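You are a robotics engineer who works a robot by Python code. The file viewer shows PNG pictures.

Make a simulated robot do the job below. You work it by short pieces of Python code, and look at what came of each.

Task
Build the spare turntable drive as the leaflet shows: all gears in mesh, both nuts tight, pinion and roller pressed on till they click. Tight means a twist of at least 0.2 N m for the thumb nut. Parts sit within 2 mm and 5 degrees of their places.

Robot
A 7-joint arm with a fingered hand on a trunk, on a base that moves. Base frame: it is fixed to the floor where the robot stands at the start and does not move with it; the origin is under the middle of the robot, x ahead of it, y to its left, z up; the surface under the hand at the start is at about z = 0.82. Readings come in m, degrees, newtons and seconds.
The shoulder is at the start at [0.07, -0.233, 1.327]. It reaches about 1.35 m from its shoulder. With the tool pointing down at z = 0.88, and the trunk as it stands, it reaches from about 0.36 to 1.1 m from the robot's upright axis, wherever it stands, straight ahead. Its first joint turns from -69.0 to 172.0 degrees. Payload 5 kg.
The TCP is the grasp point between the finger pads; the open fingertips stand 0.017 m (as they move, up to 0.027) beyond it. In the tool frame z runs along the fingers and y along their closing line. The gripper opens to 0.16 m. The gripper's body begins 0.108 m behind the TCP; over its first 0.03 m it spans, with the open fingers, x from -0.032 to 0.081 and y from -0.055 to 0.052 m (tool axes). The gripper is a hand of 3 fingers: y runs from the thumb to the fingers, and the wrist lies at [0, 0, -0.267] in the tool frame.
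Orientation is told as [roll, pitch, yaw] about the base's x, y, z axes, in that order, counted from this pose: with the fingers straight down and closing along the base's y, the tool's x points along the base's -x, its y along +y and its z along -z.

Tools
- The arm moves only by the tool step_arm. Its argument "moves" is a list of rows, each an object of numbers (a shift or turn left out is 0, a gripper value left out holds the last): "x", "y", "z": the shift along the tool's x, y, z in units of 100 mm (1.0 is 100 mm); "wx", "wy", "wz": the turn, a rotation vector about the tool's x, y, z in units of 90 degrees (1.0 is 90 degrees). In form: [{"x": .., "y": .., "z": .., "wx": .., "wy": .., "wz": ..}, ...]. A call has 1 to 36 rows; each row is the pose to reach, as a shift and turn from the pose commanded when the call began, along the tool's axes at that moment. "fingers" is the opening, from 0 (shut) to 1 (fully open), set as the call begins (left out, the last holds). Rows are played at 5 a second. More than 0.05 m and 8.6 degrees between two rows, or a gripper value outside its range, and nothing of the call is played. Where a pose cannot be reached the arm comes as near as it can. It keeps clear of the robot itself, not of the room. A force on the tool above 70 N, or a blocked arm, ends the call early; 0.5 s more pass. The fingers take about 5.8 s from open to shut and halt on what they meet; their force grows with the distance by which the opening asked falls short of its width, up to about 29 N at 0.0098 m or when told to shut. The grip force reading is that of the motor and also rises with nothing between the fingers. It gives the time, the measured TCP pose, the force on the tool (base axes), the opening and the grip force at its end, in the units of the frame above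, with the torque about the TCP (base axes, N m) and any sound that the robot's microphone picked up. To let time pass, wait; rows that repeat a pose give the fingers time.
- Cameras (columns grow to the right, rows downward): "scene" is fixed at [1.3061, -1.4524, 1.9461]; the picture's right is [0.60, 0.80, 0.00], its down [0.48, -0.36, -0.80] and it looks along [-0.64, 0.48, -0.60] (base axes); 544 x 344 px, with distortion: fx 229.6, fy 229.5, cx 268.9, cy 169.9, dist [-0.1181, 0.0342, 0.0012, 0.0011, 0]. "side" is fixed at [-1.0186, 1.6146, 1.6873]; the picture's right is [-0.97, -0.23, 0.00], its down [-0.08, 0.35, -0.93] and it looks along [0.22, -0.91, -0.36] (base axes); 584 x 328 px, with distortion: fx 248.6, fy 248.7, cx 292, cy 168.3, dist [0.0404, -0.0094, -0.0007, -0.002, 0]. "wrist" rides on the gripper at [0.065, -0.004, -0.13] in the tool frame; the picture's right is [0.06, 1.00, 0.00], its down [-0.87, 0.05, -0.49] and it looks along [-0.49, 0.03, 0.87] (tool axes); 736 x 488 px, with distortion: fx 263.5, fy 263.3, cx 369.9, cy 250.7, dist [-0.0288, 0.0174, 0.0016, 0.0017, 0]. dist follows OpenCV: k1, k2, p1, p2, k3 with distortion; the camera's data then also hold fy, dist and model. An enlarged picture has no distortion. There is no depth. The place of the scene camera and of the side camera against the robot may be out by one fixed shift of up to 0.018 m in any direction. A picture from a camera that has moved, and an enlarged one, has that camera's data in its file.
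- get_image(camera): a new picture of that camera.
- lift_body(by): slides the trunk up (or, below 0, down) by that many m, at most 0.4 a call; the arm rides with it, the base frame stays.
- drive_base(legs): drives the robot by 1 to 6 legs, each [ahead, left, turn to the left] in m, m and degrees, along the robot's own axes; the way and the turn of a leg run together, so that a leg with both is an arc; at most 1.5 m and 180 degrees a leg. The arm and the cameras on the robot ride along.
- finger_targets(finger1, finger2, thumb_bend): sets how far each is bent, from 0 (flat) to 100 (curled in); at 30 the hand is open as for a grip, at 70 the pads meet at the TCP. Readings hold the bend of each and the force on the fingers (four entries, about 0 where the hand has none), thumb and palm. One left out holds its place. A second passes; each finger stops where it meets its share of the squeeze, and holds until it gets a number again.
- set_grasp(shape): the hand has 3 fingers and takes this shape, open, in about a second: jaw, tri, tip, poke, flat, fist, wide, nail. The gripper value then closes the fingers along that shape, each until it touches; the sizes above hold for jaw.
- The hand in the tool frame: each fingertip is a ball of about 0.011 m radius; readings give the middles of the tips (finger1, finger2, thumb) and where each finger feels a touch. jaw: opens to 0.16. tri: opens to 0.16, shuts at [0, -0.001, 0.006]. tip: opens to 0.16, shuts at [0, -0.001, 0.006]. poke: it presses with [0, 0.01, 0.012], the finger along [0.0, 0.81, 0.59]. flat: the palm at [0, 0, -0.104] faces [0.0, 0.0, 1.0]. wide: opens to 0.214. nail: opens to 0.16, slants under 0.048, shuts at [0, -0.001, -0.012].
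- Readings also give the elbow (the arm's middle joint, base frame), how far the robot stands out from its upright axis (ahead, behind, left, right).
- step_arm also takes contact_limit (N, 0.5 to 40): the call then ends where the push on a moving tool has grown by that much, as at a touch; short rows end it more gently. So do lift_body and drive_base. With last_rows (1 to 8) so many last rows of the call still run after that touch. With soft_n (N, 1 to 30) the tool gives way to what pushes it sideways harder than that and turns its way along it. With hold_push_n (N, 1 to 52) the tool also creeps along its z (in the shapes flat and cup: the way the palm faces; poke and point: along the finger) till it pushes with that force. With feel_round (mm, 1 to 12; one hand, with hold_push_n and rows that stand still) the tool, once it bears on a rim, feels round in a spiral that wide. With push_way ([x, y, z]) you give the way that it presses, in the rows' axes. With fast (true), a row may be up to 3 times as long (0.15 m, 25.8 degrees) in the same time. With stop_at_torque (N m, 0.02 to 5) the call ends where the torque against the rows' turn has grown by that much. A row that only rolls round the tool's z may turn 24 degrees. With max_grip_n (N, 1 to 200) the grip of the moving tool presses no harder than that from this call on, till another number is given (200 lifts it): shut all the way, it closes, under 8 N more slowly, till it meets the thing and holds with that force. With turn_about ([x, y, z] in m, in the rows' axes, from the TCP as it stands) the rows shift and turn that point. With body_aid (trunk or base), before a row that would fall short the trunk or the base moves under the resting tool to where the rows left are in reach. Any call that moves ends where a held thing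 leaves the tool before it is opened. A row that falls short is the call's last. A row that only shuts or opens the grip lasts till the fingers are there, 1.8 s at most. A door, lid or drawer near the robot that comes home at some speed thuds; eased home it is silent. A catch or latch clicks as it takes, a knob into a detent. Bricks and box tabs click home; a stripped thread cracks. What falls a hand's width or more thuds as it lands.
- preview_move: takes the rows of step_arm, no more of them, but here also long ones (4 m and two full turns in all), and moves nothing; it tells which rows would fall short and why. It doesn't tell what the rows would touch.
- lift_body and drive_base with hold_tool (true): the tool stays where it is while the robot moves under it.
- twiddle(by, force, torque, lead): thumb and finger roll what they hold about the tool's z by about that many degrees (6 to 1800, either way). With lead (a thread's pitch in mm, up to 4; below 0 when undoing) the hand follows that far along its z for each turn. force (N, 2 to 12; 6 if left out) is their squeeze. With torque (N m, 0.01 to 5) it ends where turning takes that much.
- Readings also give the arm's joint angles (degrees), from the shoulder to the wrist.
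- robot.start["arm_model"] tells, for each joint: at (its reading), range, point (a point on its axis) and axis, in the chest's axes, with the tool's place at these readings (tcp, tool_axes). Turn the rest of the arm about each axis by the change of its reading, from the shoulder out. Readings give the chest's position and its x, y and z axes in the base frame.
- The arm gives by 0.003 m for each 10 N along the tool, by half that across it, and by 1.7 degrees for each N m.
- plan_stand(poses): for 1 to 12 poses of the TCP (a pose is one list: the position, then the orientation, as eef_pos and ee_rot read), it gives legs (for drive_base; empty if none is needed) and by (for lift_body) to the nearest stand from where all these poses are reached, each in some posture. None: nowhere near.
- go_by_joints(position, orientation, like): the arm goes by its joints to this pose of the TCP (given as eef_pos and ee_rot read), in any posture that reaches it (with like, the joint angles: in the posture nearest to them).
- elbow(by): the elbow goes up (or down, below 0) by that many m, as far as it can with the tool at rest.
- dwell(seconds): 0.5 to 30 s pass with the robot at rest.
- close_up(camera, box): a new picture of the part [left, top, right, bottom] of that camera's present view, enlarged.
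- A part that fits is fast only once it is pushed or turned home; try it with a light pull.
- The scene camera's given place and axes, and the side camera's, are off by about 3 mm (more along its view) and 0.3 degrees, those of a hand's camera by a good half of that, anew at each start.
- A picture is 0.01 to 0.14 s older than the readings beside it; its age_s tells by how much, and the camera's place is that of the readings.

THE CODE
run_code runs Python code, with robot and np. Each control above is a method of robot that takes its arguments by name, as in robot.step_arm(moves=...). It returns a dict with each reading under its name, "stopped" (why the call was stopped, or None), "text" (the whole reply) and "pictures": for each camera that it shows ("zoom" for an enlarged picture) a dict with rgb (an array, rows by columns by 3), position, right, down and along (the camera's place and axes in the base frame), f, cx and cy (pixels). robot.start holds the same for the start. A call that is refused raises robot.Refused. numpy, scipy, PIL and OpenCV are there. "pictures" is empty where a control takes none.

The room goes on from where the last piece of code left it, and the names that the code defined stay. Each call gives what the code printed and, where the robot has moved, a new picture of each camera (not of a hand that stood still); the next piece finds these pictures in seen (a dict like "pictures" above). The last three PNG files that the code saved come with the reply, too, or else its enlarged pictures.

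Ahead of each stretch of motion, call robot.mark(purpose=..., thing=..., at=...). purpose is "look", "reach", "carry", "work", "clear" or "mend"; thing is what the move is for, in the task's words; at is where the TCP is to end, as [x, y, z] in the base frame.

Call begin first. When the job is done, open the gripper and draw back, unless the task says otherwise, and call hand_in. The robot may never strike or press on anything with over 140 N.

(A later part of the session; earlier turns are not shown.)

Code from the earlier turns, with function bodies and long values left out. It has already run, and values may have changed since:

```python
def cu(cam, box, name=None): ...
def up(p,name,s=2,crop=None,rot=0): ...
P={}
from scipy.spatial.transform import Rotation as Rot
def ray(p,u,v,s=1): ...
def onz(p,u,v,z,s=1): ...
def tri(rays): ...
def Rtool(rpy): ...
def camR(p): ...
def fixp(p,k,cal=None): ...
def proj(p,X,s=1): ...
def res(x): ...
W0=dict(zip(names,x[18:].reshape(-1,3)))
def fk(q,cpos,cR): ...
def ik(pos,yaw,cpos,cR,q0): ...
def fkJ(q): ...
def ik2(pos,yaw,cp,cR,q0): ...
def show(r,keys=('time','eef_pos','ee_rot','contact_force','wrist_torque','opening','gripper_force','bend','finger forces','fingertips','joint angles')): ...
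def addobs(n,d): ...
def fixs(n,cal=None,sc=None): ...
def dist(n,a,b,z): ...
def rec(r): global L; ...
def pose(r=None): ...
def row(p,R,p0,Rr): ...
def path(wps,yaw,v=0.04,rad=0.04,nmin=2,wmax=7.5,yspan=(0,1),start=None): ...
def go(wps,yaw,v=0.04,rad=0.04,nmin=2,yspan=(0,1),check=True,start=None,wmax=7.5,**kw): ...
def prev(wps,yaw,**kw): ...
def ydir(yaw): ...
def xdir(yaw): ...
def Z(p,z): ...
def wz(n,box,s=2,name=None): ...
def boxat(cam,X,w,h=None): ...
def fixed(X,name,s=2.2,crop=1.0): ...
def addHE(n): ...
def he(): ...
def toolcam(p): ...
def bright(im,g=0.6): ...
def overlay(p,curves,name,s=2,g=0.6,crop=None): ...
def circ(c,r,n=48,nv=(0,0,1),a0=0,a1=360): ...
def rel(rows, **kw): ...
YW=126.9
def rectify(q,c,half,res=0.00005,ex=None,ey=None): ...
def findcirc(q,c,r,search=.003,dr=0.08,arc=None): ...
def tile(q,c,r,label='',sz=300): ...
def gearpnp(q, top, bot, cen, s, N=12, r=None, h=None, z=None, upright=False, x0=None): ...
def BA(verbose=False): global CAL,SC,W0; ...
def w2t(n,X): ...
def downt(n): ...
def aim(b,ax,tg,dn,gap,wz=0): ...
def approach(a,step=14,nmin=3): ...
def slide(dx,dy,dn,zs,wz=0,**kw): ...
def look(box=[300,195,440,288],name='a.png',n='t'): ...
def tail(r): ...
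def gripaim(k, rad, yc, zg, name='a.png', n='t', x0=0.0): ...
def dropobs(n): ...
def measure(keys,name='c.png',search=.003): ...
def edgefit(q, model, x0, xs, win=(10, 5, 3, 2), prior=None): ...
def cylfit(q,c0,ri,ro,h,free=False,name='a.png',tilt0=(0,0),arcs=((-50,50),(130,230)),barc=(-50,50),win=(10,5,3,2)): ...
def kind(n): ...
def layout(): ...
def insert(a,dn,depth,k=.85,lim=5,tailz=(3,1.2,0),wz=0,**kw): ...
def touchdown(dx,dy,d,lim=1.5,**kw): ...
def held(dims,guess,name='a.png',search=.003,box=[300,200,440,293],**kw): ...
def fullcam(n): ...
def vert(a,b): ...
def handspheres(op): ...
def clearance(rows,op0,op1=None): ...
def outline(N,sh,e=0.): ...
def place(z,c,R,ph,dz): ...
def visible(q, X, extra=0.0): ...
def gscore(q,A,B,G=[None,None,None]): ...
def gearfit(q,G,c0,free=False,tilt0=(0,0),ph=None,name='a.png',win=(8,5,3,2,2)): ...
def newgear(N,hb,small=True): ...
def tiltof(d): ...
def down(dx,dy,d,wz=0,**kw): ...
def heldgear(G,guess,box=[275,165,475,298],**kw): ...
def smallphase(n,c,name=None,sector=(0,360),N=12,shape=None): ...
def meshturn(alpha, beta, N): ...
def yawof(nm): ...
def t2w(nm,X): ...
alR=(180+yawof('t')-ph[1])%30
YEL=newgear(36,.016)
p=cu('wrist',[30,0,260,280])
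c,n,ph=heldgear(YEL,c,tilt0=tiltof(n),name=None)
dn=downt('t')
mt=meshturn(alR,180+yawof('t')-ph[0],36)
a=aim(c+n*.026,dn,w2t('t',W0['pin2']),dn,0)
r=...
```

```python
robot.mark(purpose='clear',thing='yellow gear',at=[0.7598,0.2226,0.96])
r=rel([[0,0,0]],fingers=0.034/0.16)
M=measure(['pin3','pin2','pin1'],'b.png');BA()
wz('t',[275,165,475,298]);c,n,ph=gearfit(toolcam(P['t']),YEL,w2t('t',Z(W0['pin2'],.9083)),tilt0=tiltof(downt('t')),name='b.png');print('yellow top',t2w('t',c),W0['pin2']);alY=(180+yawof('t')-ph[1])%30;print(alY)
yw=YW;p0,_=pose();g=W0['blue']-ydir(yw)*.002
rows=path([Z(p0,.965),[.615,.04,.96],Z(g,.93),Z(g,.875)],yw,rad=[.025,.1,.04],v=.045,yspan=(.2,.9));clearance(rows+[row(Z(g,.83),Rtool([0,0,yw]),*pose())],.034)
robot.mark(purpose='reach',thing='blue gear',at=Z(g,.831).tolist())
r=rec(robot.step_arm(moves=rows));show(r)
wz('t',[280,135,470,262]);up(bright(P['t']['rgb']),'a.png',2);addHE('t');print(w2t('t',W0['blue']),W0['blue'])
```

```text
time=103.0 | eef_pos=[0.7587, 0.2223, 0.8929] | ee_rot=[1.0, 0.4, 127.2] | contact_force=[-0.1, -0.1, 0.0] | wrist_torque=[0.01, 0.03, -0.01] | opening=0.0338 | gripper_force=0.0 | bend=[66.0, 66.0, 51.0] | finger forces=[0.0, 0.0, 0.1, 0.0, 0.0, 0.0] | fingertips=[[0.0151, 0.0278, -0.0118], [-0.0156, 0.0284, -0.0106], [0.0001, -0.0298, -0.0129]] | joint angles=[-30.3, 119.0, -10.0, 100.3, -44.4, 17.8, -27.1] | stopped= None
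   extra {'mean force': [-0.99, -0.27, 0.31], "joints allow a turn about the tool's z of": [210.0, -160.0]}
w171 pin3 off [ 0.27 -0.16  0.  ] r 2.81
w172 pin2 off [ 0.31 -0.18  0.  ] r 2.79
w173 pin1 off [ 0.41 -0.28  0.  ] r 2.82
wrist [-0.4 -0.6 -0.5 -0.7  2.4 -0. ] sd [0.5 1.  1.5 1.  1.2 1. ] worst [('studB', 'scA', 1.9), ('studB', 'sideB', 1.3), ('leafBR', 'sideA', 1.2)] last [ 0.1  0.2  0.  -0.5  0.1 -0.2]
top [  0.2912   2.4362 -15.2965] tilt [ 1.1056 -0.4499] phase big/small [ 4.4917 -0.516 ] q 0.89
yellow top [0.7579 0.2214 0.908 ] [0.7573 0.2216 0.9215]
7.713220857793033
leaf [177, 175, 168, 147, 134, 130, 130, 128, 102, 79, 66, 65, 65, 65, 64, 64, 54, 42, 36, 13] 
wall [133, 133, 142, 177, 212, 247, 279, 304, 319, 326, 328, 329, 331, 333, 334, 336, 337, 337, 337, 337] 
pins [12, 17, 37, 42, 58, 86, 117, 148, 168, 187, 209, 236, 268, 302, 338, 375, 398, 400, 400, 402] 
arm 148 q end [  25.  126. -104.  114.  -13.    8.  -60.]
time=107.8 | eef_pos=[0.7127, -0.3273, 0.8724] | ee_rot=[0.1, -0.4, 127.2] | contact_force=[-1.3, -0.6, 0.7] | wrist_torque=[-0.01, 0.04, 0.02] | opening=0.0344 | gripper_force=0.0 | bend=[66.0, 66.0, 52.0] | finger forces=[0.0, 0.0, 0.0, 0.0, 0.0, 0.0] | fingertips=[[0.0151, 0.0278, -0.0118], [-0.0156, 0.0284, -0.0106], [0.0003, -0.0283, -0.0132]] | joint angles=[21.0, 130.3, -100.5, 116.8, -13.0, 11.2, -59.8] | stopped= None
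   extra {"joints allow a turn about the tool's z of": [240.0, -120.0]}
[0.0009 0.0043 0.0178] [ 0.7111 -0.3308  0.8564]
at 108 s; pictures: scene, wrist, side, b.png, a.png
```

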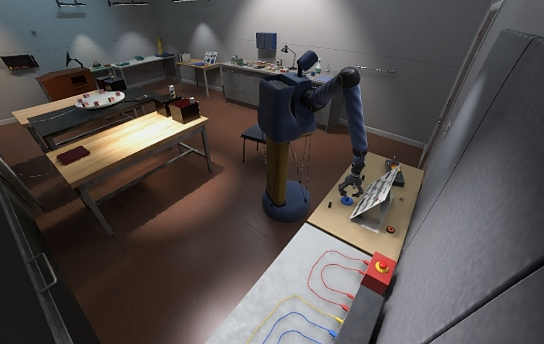

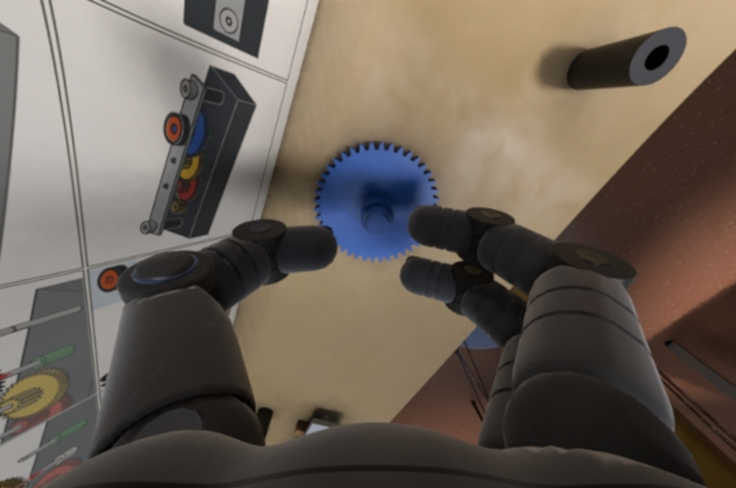

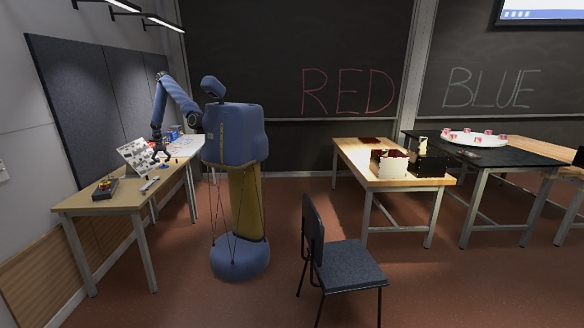

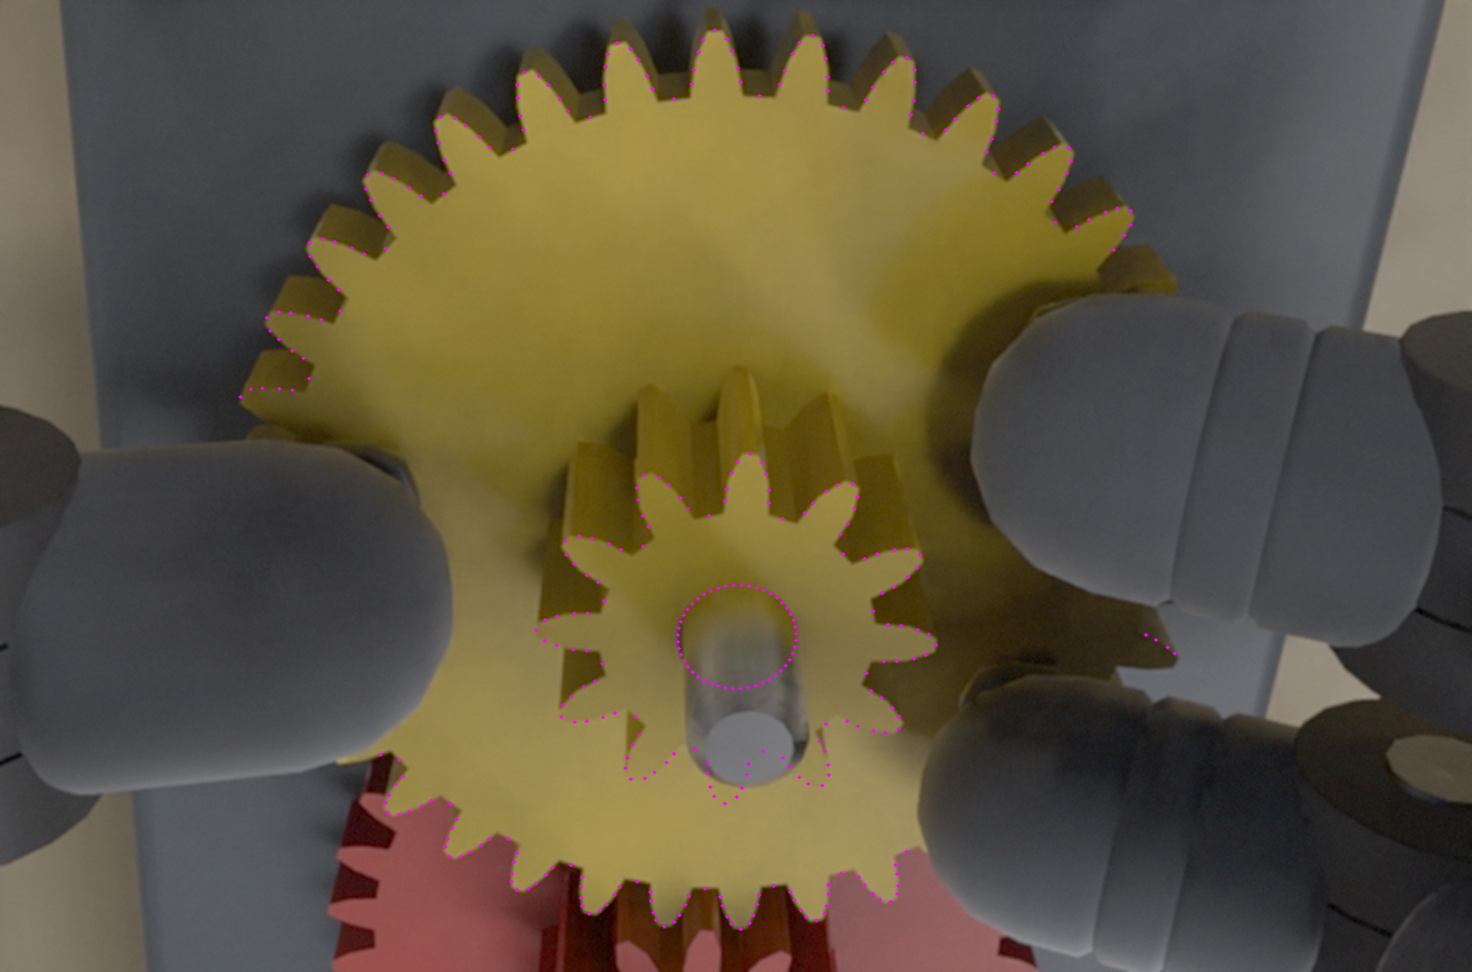

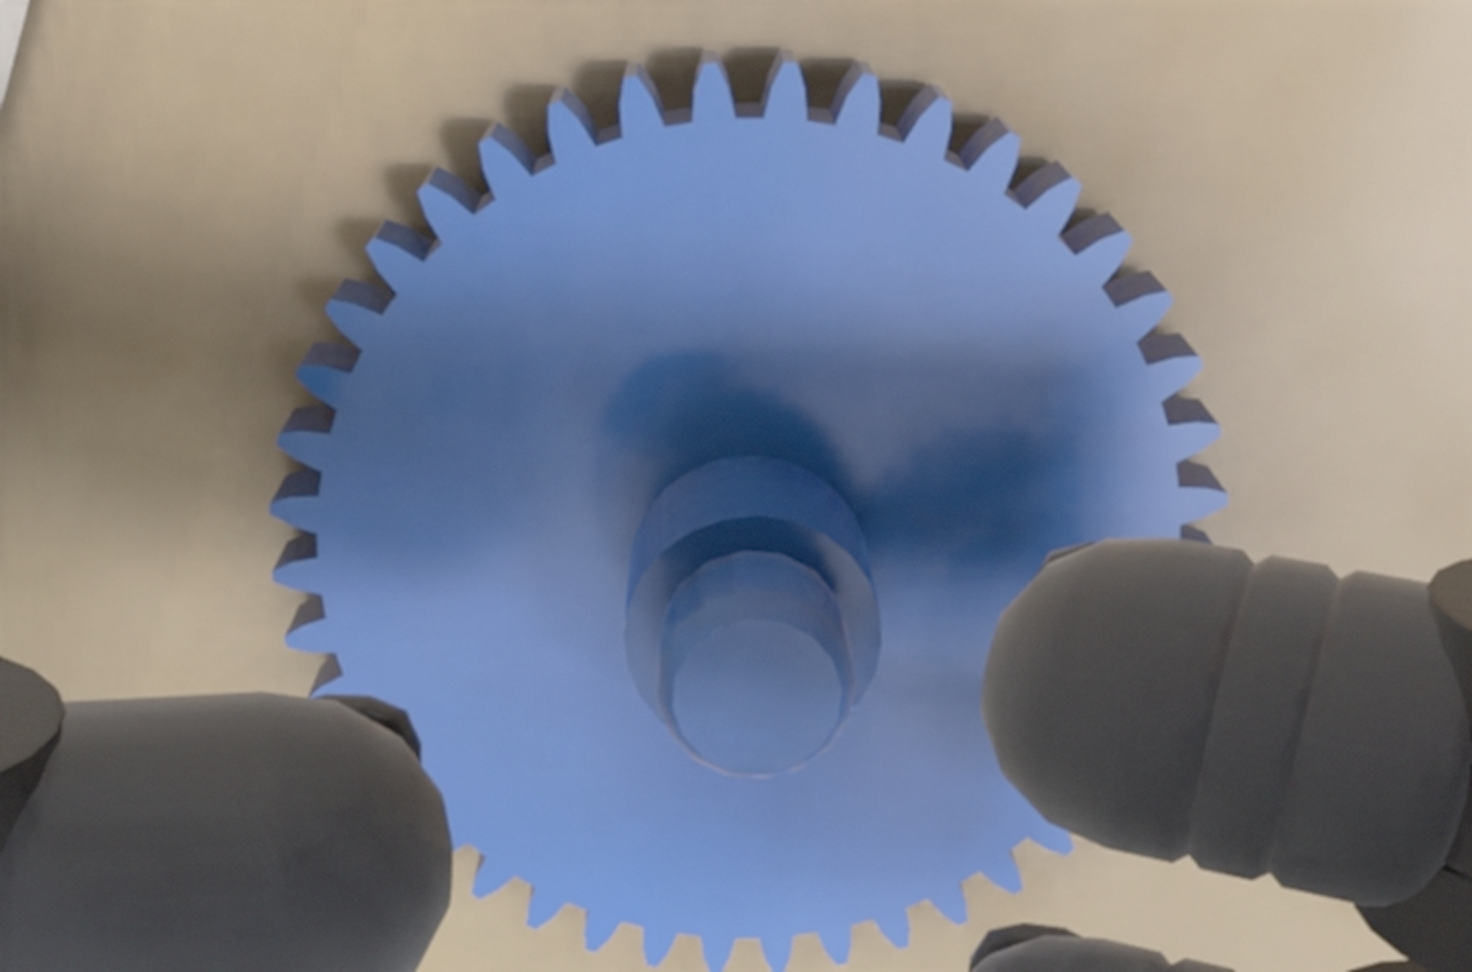

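```python
M=measure(['spacerR']);BA()
BLUE=dict(big=np.array([39.5,41.85,43.8,1.82,1.38,.55])/1000,hh=.015,ht=.0265,rh=.011,rs=.008,rt=.0068)
def bluefit(q,c0,free=False,tilt0=(0,0),name='a.png',win=(8,5,3,2,2),srch=0.002):
    arc=lambda a,b,n,e:np.exp(1j*(np.radians(np.linspace(a,b,n))+e))
    def full(x,e):
        G=BLUE;c=x[:3];R=Rot.from_rotvec([x[3],x[4],0]).as_matrix();hh,ht,rh,rs,rt=G['hh'],G['ht'],G['rh'],G['rs'],G['rt']
        if free: R=Rot.from_rotvec([*tilt0,0]).as_matrix();hh,ht,rh,rs,rt=x[6:11]
        return [place(outline(42,G['big'],e),c,R,x[5],0),place(rh*arc(-60,60,20,e),c,R,0,0),place(rh*arc(-110,110,40,e),c,R,0,-hh),place(rs*arc(-60,60,20,e),c,R,0,-hh),place(rt*arc(0,350,40,e),c,R,0,-ht)]
    x0=np.r_[c0,tilt0,0]
    if free: x0=np.r_[x0,[BLUE[k] for k in ('hh','ht','rh','rs','rt')]]
    m0=visible(q,full(x0,0)[0],.002);best=(0,)
    z0=outline(42,BLUE['big'],0)[m0];z1=outline(42,BLUE['big'],.02)[m0];R=Rot.from_rotvec([*tilt0,0]).as_matrix()
    for dx in np.arange(-srch,srch+1e-5,.0005):
        for dy in np.arange(-srch,srch+1e-5,.0005):
            for a in np.linspace(-np.pi/42,np.pi/42,14):
                cc=np.array(c0)+[dx,dy,0];s=gscore(q,place(z0,cc,R,a,0),place(z1,cc,R,a,0))
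                if s>best[0]: best=(s,cc,a)
    x0[:3]=best[1];x0[5]=best[2];F=full(x0,0);m=np.concatenate([visible(q,F[0]),visible(q,F[1]),visible(q,F[2]),visible(q,F[3]),np.ones(40,bool)])
    model=lambda x:(np.vstack(full(x,0))[m],np.vstack(full(x,.02))[m]);xs=np.r_[[.001]*3,[.03]*3,[.001]*(len(x0)-6)]
    x,qual=edgefit(q,model,x0,xs,win,prior=lambda x:(x-x0)/xs*.3)
    if name: overlay(q,[model(x)[0]],name)
    if free: BLUE.update(zip(('hh','ht','rh','rs','rt'),x[6:11]));print(x[6:11]*1000)
    print('disc top',x[:3]*1000,'tilt',np.degrees(x[3:5]),'phase',np.degrees(x[5]),'q',round(qual,2));return x[:3],Rot.from_rotvec([x[3],x[4],0]).as_matrix()[:,2],np.degrees(x[5])
wz('t',[280,135,470,262])
c,n,ph=bluefit(toolcam(P['t']),w2t('t',Z(W0['blue'],.83)),free=True,tilt0=tiltof(downt('t')));print(t2w('t',c),downt('t'))
```

```text
w174 spacerR off [ 0.27 -0.3   0.  ] r 4.39
wrist [-0.5 -0.6 -0.5 -0.7  2.4 -0.1] sd [0.5 1.  1.5 1.  1.2 0.9] worst [('studB', 'scA', 1.9), ('studB', 'sideB', 1.3), ('leafBR', 'sideA', 1.1)] last [ 0.   0.2  0.1 -0.1 -0.1  0.1]
[16.0184 28.1047 10.9208  7.9335  6.751 ]
disc top [ 1.1486  4.3673 43.6797] tilt [0.1621 0.3836] phase 0.13801997869040353 q 0.94
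[ 0.7108 -0.3308  0.8305] [ 0.0067 -0.0028  1.    ]
at 108 s; pictures: c.png, a.png
```

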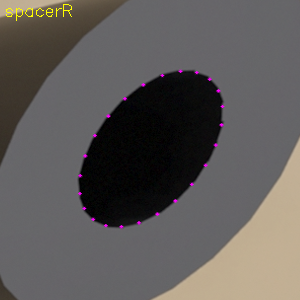

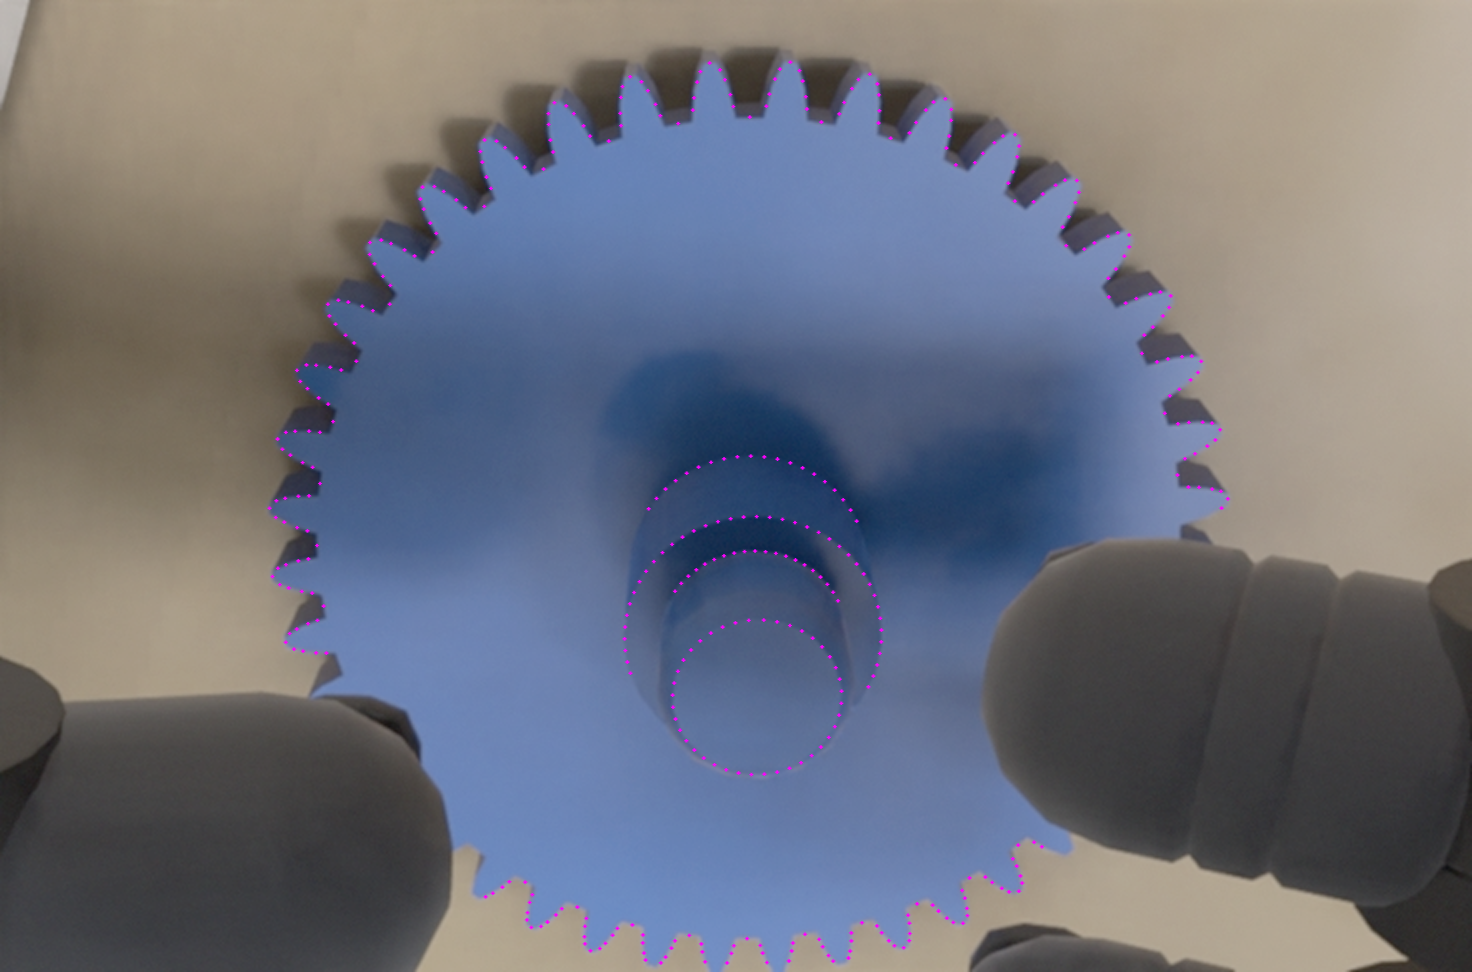

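```python
r=down(1.15,2.0,43.5,contact_limit=1.5,fingers=.028/.16)
def heldblue(guess,**kw): wz('t',[270,152,480,292]);return bluefit(toolcam(P['t']),np.array(guess),**kw)
c,n,ph=heldblue([0,.0023,.0002],name=None)
def shut(dx,dy,dz,f):
    r=rel([[dx,dy,dz]]*5,fingers=0,max_grip_n=f)
    if r['gripper_force']<.6*f: r=rel([[0,0,0]]*2,fingers=0,max_grip_n=f)
    return r
if abs(c[0])<.002 and abs(c[1]-.0023)<.002 and abs(c[2])<.003:
    r=shut(c[0]*800,(c[1]-.0023)*800,np.clip(c[2]*1000,-.5,1.5),10)
    c,n,ph=heldblue([0,.0023,0],tilt0=(.02,0))
```

```text
time=110.4 | eef_pos=[0.7149, -0.3299, 0.8309] | ee_rot=[0.1, -0.4, 127.2] | contact_force=[-0.3, 0.8, 0.3] | wrist_torque=[-0.02, 0.01, 0.02] | opening=0.0276 | gripper_force=0.0 | bend=[68.0, 68.0, 53.0] | finger forces=[0.0, 0.0, 0.0, 0.1, 0.1, 0.1] | fingertips=[[0.0152, 0.0239, -0.0115], [-0.0161, 0.0234, -0.0115], [0.0005, -0.026, -0.013]] | joint angles=[21.9, 126.0, -103.0, 114.9, -11.2, 8.7, -59.7] | stopped= None
   extra {"joints allow a turn about the tool's z of": [250.0, -120.0]}
disc top [-1.1949  3.2534  0.9102] tilt [0.1598 0.5344] phase 0.13171017101053278 q 0.87
time=111.9 | eef_pos=[0.7123, -0.3301, 0.829] | ee_rot=[0.1, -0.4, 127.2] | contact_force=[0.1, 0.0, 0.4] | wrist_torque=[0.02, 0.02, 0.04] | opening=0.01 | gripper_force=6.6 | bend=[73.0, 73.0, 58.0] | finger forces=[2.2, 3.1, 0.1, 0.0, 4.3, 0.0] | fingertips=[[0.0148, 0.0141, -0.012], [-0.0155, 0.015, -0.0119], [0.0003, -0.0178, -0.0139]] | joint angles=[21.9, 126.0, -103.0, 115.1, -11.2, 8.6, -59.7] | stopped= None
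   extra {'mean force': [-0.07, -0.11, 0.39], 'touch': [[0.0077, 0.007, -0.0078], [-0.0093, 0.008, -0.0073], [0.0009, -0.0085, -0.0132]], "joints allow a turn about the tool's z of": [250.0, -120.0]}
disc top [-0.3459  1.4909  0.0965] tilt [2.2025 1.0383] phase 3.807562633983826 q 0.85
at 112 s; pictures: scene, wrist, side, a.png
```

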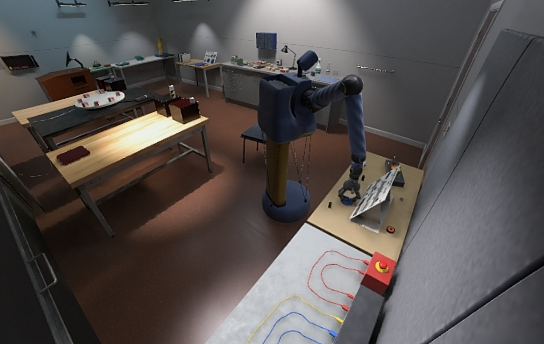

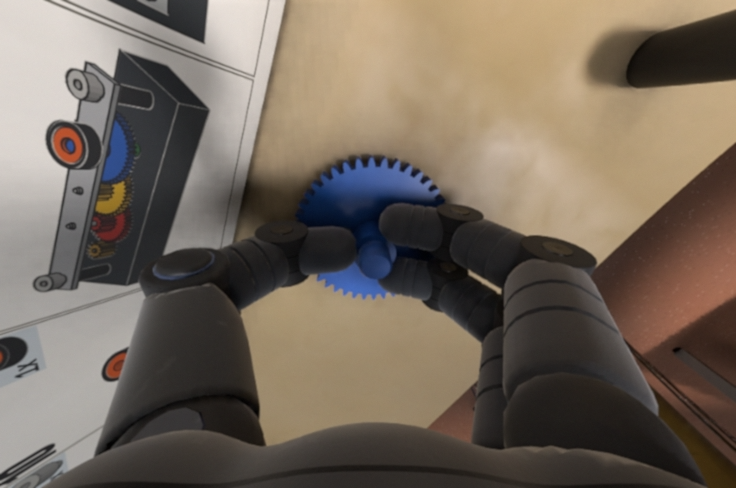

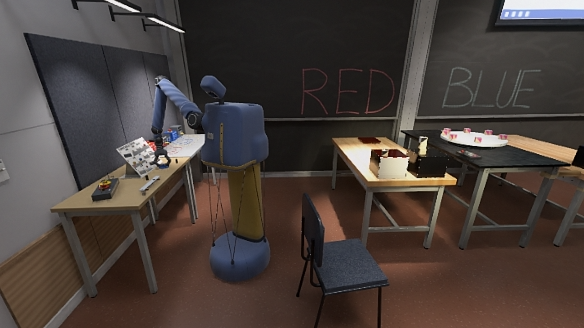

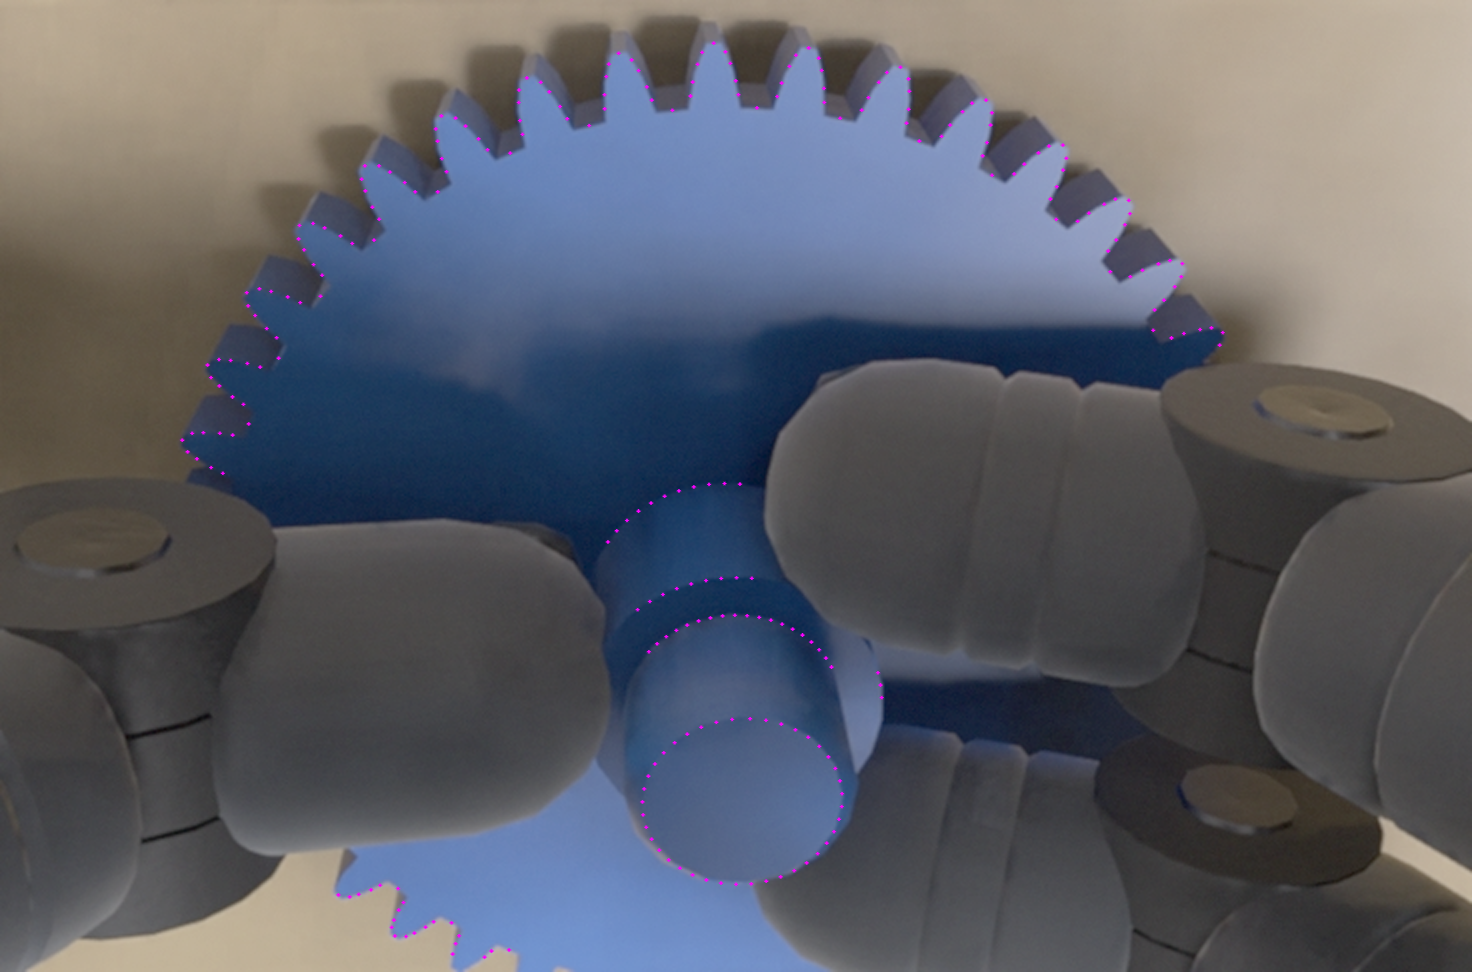

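```python
yw=YW+meshturn(alY,180+YW-ph,42);print(yw)
tg=W0['pin3']-ydir(yw)*.0014;p0,_=pose()
rows=path([Z(p0,.925),[.625,.05,.965],Z(tg,.975),Z(tg,.943)],yw,rad=[.04,.1,.02],v=.04,yspan=(.3,.85));clearance(rows,.02)
robot.mark(purpose='carry',thing='blue gear',at=Z(tg,.905).tolist())
r=rec(robot.step_arm(moves=rows));show(r)
M=measure(['studB','pin1','studA','brH3']);BA()
def heldblue(guess,**kw): wz('t',[262,152,488,302]);return bluefit(toolcam(P['t']),np.array(guess),**kw)
c,n,ph=heldblue(c,tilt0=tiltof(n));dn=downt('t')
mt=meshturn(alY,180+yawof('t')-ph,42)
a=aim(c+n*.010,n,w2t('t',W0['pin3']),dn,.0025,wz=-mt);print(yawof('t'),mt,a)
```

```text
126.12521381747156
leaf [25, 36, 53, 66, 67, 66, 66, 66, 66, 67, 81, 103, 124, 118, 110, 104, 108, 120, 123, 123] 
wall [340, 340, 340, 338, 336, 333, 330, 328, 325, 322, 319, 311, 293, 265, 231, 195, 158, 126, 117, 117] 
pins [404, 402, 402, 383, 349, 315, 282, 252, 224, 199, 179, 162, 142, 115, 85, 63, 51, 49, 34, 24] 
arm 152 q end [-19. 119. -19. 100. -46.  20. -31.]
time=116.4 | eef_pos=[0.7927, 0.1799, 0.9424] | ee_rot=[0.0, 0.3, 126.2] | contact_force=[-0.1, -0.3, -1.5] | wrist_torque=[0.0, 0.02, 0.0] | opening=0.0085 | gripper_force=10.2 | bend=[73.0, 73.0, 58.0] | finger forces=[4.3, 5.6, 0.0, 0.0, 7.8, 0.0] | fingertips=[[0.0145, 0.0125, -0.0117], [-0.0146, 0.0138, -0.0107], [0.0003, -0.0178, -0.0139]] | joint angles=[-17.4, 119.0, -20.1, 100.9, -46.8, 19.7, -30.9] | stopped= None
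   extra {'touch': [[0.0088, 0.0073, -0.0082], [-0.0093, 0.007, -0.0076], [0.0009, -0.0082, -0.0126]], "joints allow a turn about the tool's z of": [210.0, -160.0]}
w175 studB off [-0.13 -0.23  0.  ] r 3.02
w176 pin1 off [ 0.09 -0.4   0.  ] r 2.83
w177 studA off [ 0.23 -0.53  0.  ] r 3.03
w178 brH3 off [ 0.25 -0.13  0.  ] r 4.6
wrist [-0.5 -0.6 -0.5 -0.7  2.4 -0.1] sd [0.5 1.  1.5 1.  1.2 0.9] worst [('studB', 'scA', 1.9), ('studB', 'sideB', 1.3), ('leafBR', 'sideA', 1.1)] last [-0.2  0.1 -0.1 -0.5  0.2 -0.1]
disc top [-0.4533  0.9335  0.5508] tilt [5.1484 0.3078] phase -4.091717208085375 q 0.9
126.16475653111894 0.6326060157119935 [ 0.4485  2.1356 10.8403 -0.6516 -5.0716 -0.4904]
at 116 s; pictures: scene, wrist, side, c.png, a.png
```

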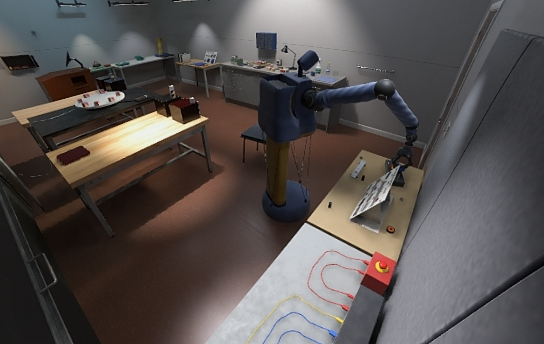

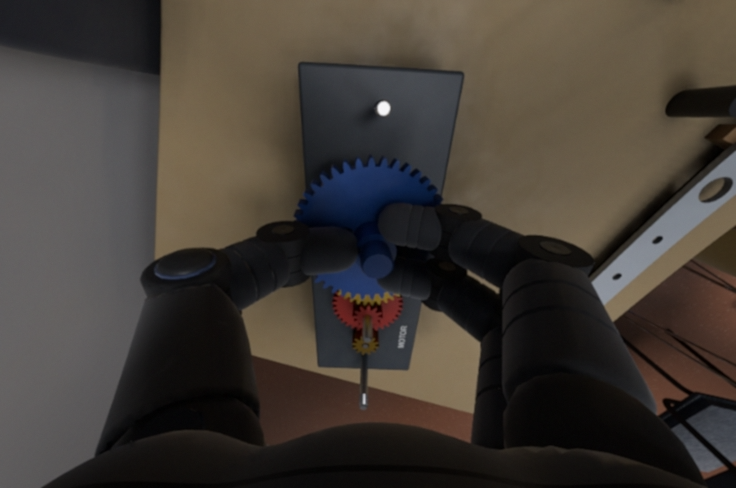

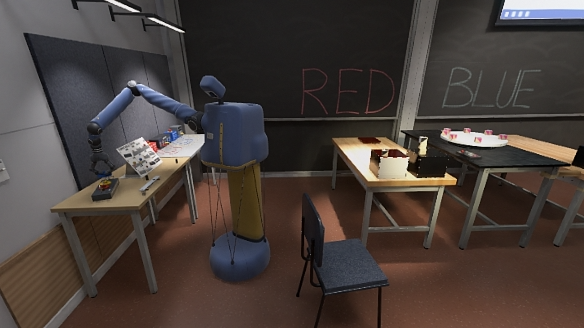

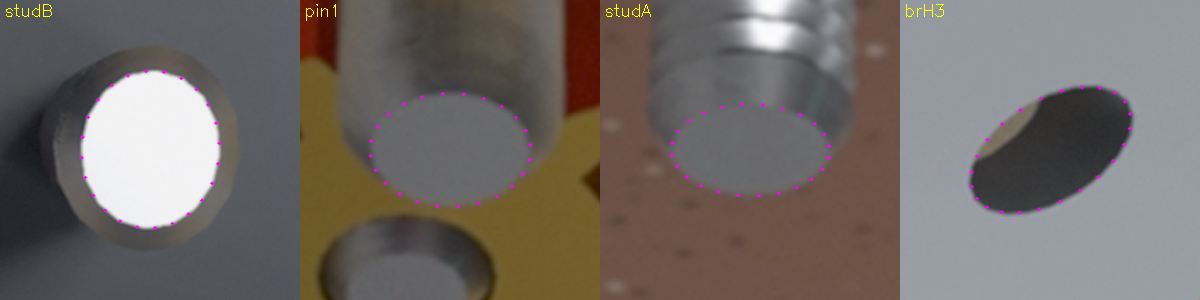

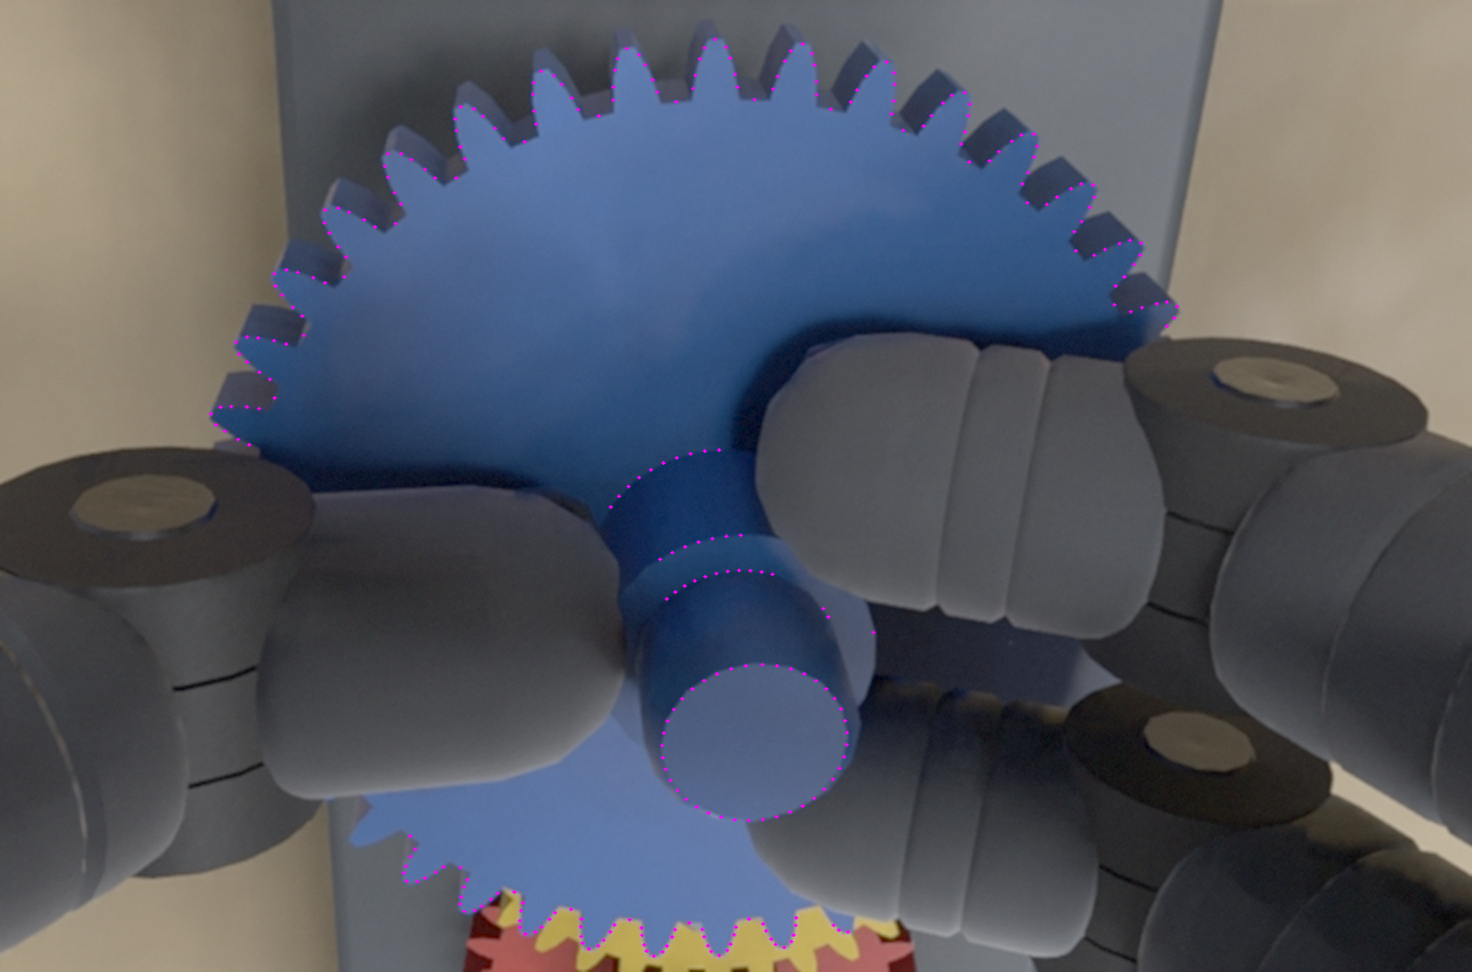

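```python
r=rel(approach(a,step=12,nmin=4))
M=measure(['studB','pin1','studA']);BA()
c,n,ph=heldblue(c,tilt0=tiltof(n),name=None);dn=downt('t');mt=meshturn(alY,180+yawof('t')-ph,42)
a=aim(c+n*.010,dn,w2t('t',W0['pin3']),dn,0);print(mt,a,np.degrees(n-dn))
if np.hypot(*(a[:2]-dn[:2]*a[2]))<1.6 and np.degrees(np.linalg.norm(n-dn))<1.2:
    r=insert(a,dn,23,lim=7,wz=-mt)
    look([262,172,488,322]);fixed(Z(W0['pin3'],.9),'b.png',crop=.5)
```

```text
time=118.3 | eef_pos=[0.7908, 0.1778, 0.9312] | ee_rot=[5.0, -0.3, 126.5] | contact_force=[-0.4, 0.0, -0.3] | wrist_torque=[-0.01, -0.01, 0.0] | opening=0.0084 | gripper_force=10.3 | bend=[73.0, 73.0, 58.0] | finger forces=[4.2, 5.4, 0.0, 0.0, 7.5, 0.2] | fingertips=[[0.0145, 0.0125, -0.0117], [-0.0146, 0.0138, -0.0107], [-0.0003, -0.0179, -0.0131]] | joint angles=[-22.3, 118.9, -17.2, 97.4, -48.1, 25.4, -33.0] | stopped= None
   extra {'touch': [[0.0096, 0.0072, -0.0068], [-0.0089, 0.0074, -0.0077], [0.0011, -0.0094, -0.013]], "joints allow a turn about the tool's z of": [210.0, -160.0]}
w179 studB off [0.41 0.09 0.  ] r 3.05
w180 pin1 off [0.04 0.72 0.  ] r 2.84
w181 studA off [-0.25  1.25  0.  ] r 3.04
wrist [-0.5 -0.6 -0.3 -0.6  2.4 -0.1] sd [0.5 1.  1.5 1.  1.2 0.9] worst [('studB', 'scA', 1.9), ('studB', 'sideB', 1.3), ('leafBR', 'sideA', 1.1)] last [ 0.3 -0.   0.6  0.7  0.4 -0.4]
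disc top [-0.4577  0.8542  0.7499] tilt [4.3834 0.6343] phase -4.142911514502812 q 0.88
0.23125246355778817 [-1.1081 -1.0244  2.0423  0.      0.      0.    ] [0.47   0.6186 0.0475]
time=120.6 | eef_pos=[0.791, 0.1769, 0.9063] | ee_rot=[5.3, -0.2, 127.0] | contact_force=[1.3, -0.9, -0.3] | wrist_torque=[0.02, 0.01, -0.02] | opening=0.0086 | gripper_force=9.7 | bend=[73.0, 73.0, 58.0] | finger forces=[4.9, 5.2, 0.1, 0.1, 8.6, 0.1] | fingertips=[[0.0145, 0.0125, -0.0117], [-0.0146, 0.0138, -0.0107], [-0.0003, -0.0179, -0.0131]] | joint angles=[-25.5, 117.7, -15.5, 96.6, -47.1, 24.2, -33.3] | stopped= None
   extra {'touch': [[0.0096, 0.0054, -0.0063], [-0.0087, 0.0078, -0.0067], [0.0004, -0.0093, -0.012]], "joints allow a turn about the tool's z of": [210.0, -160.0]}
at 121 s; pictures: scene, wrist, side, c.png, a.png, b.png
```

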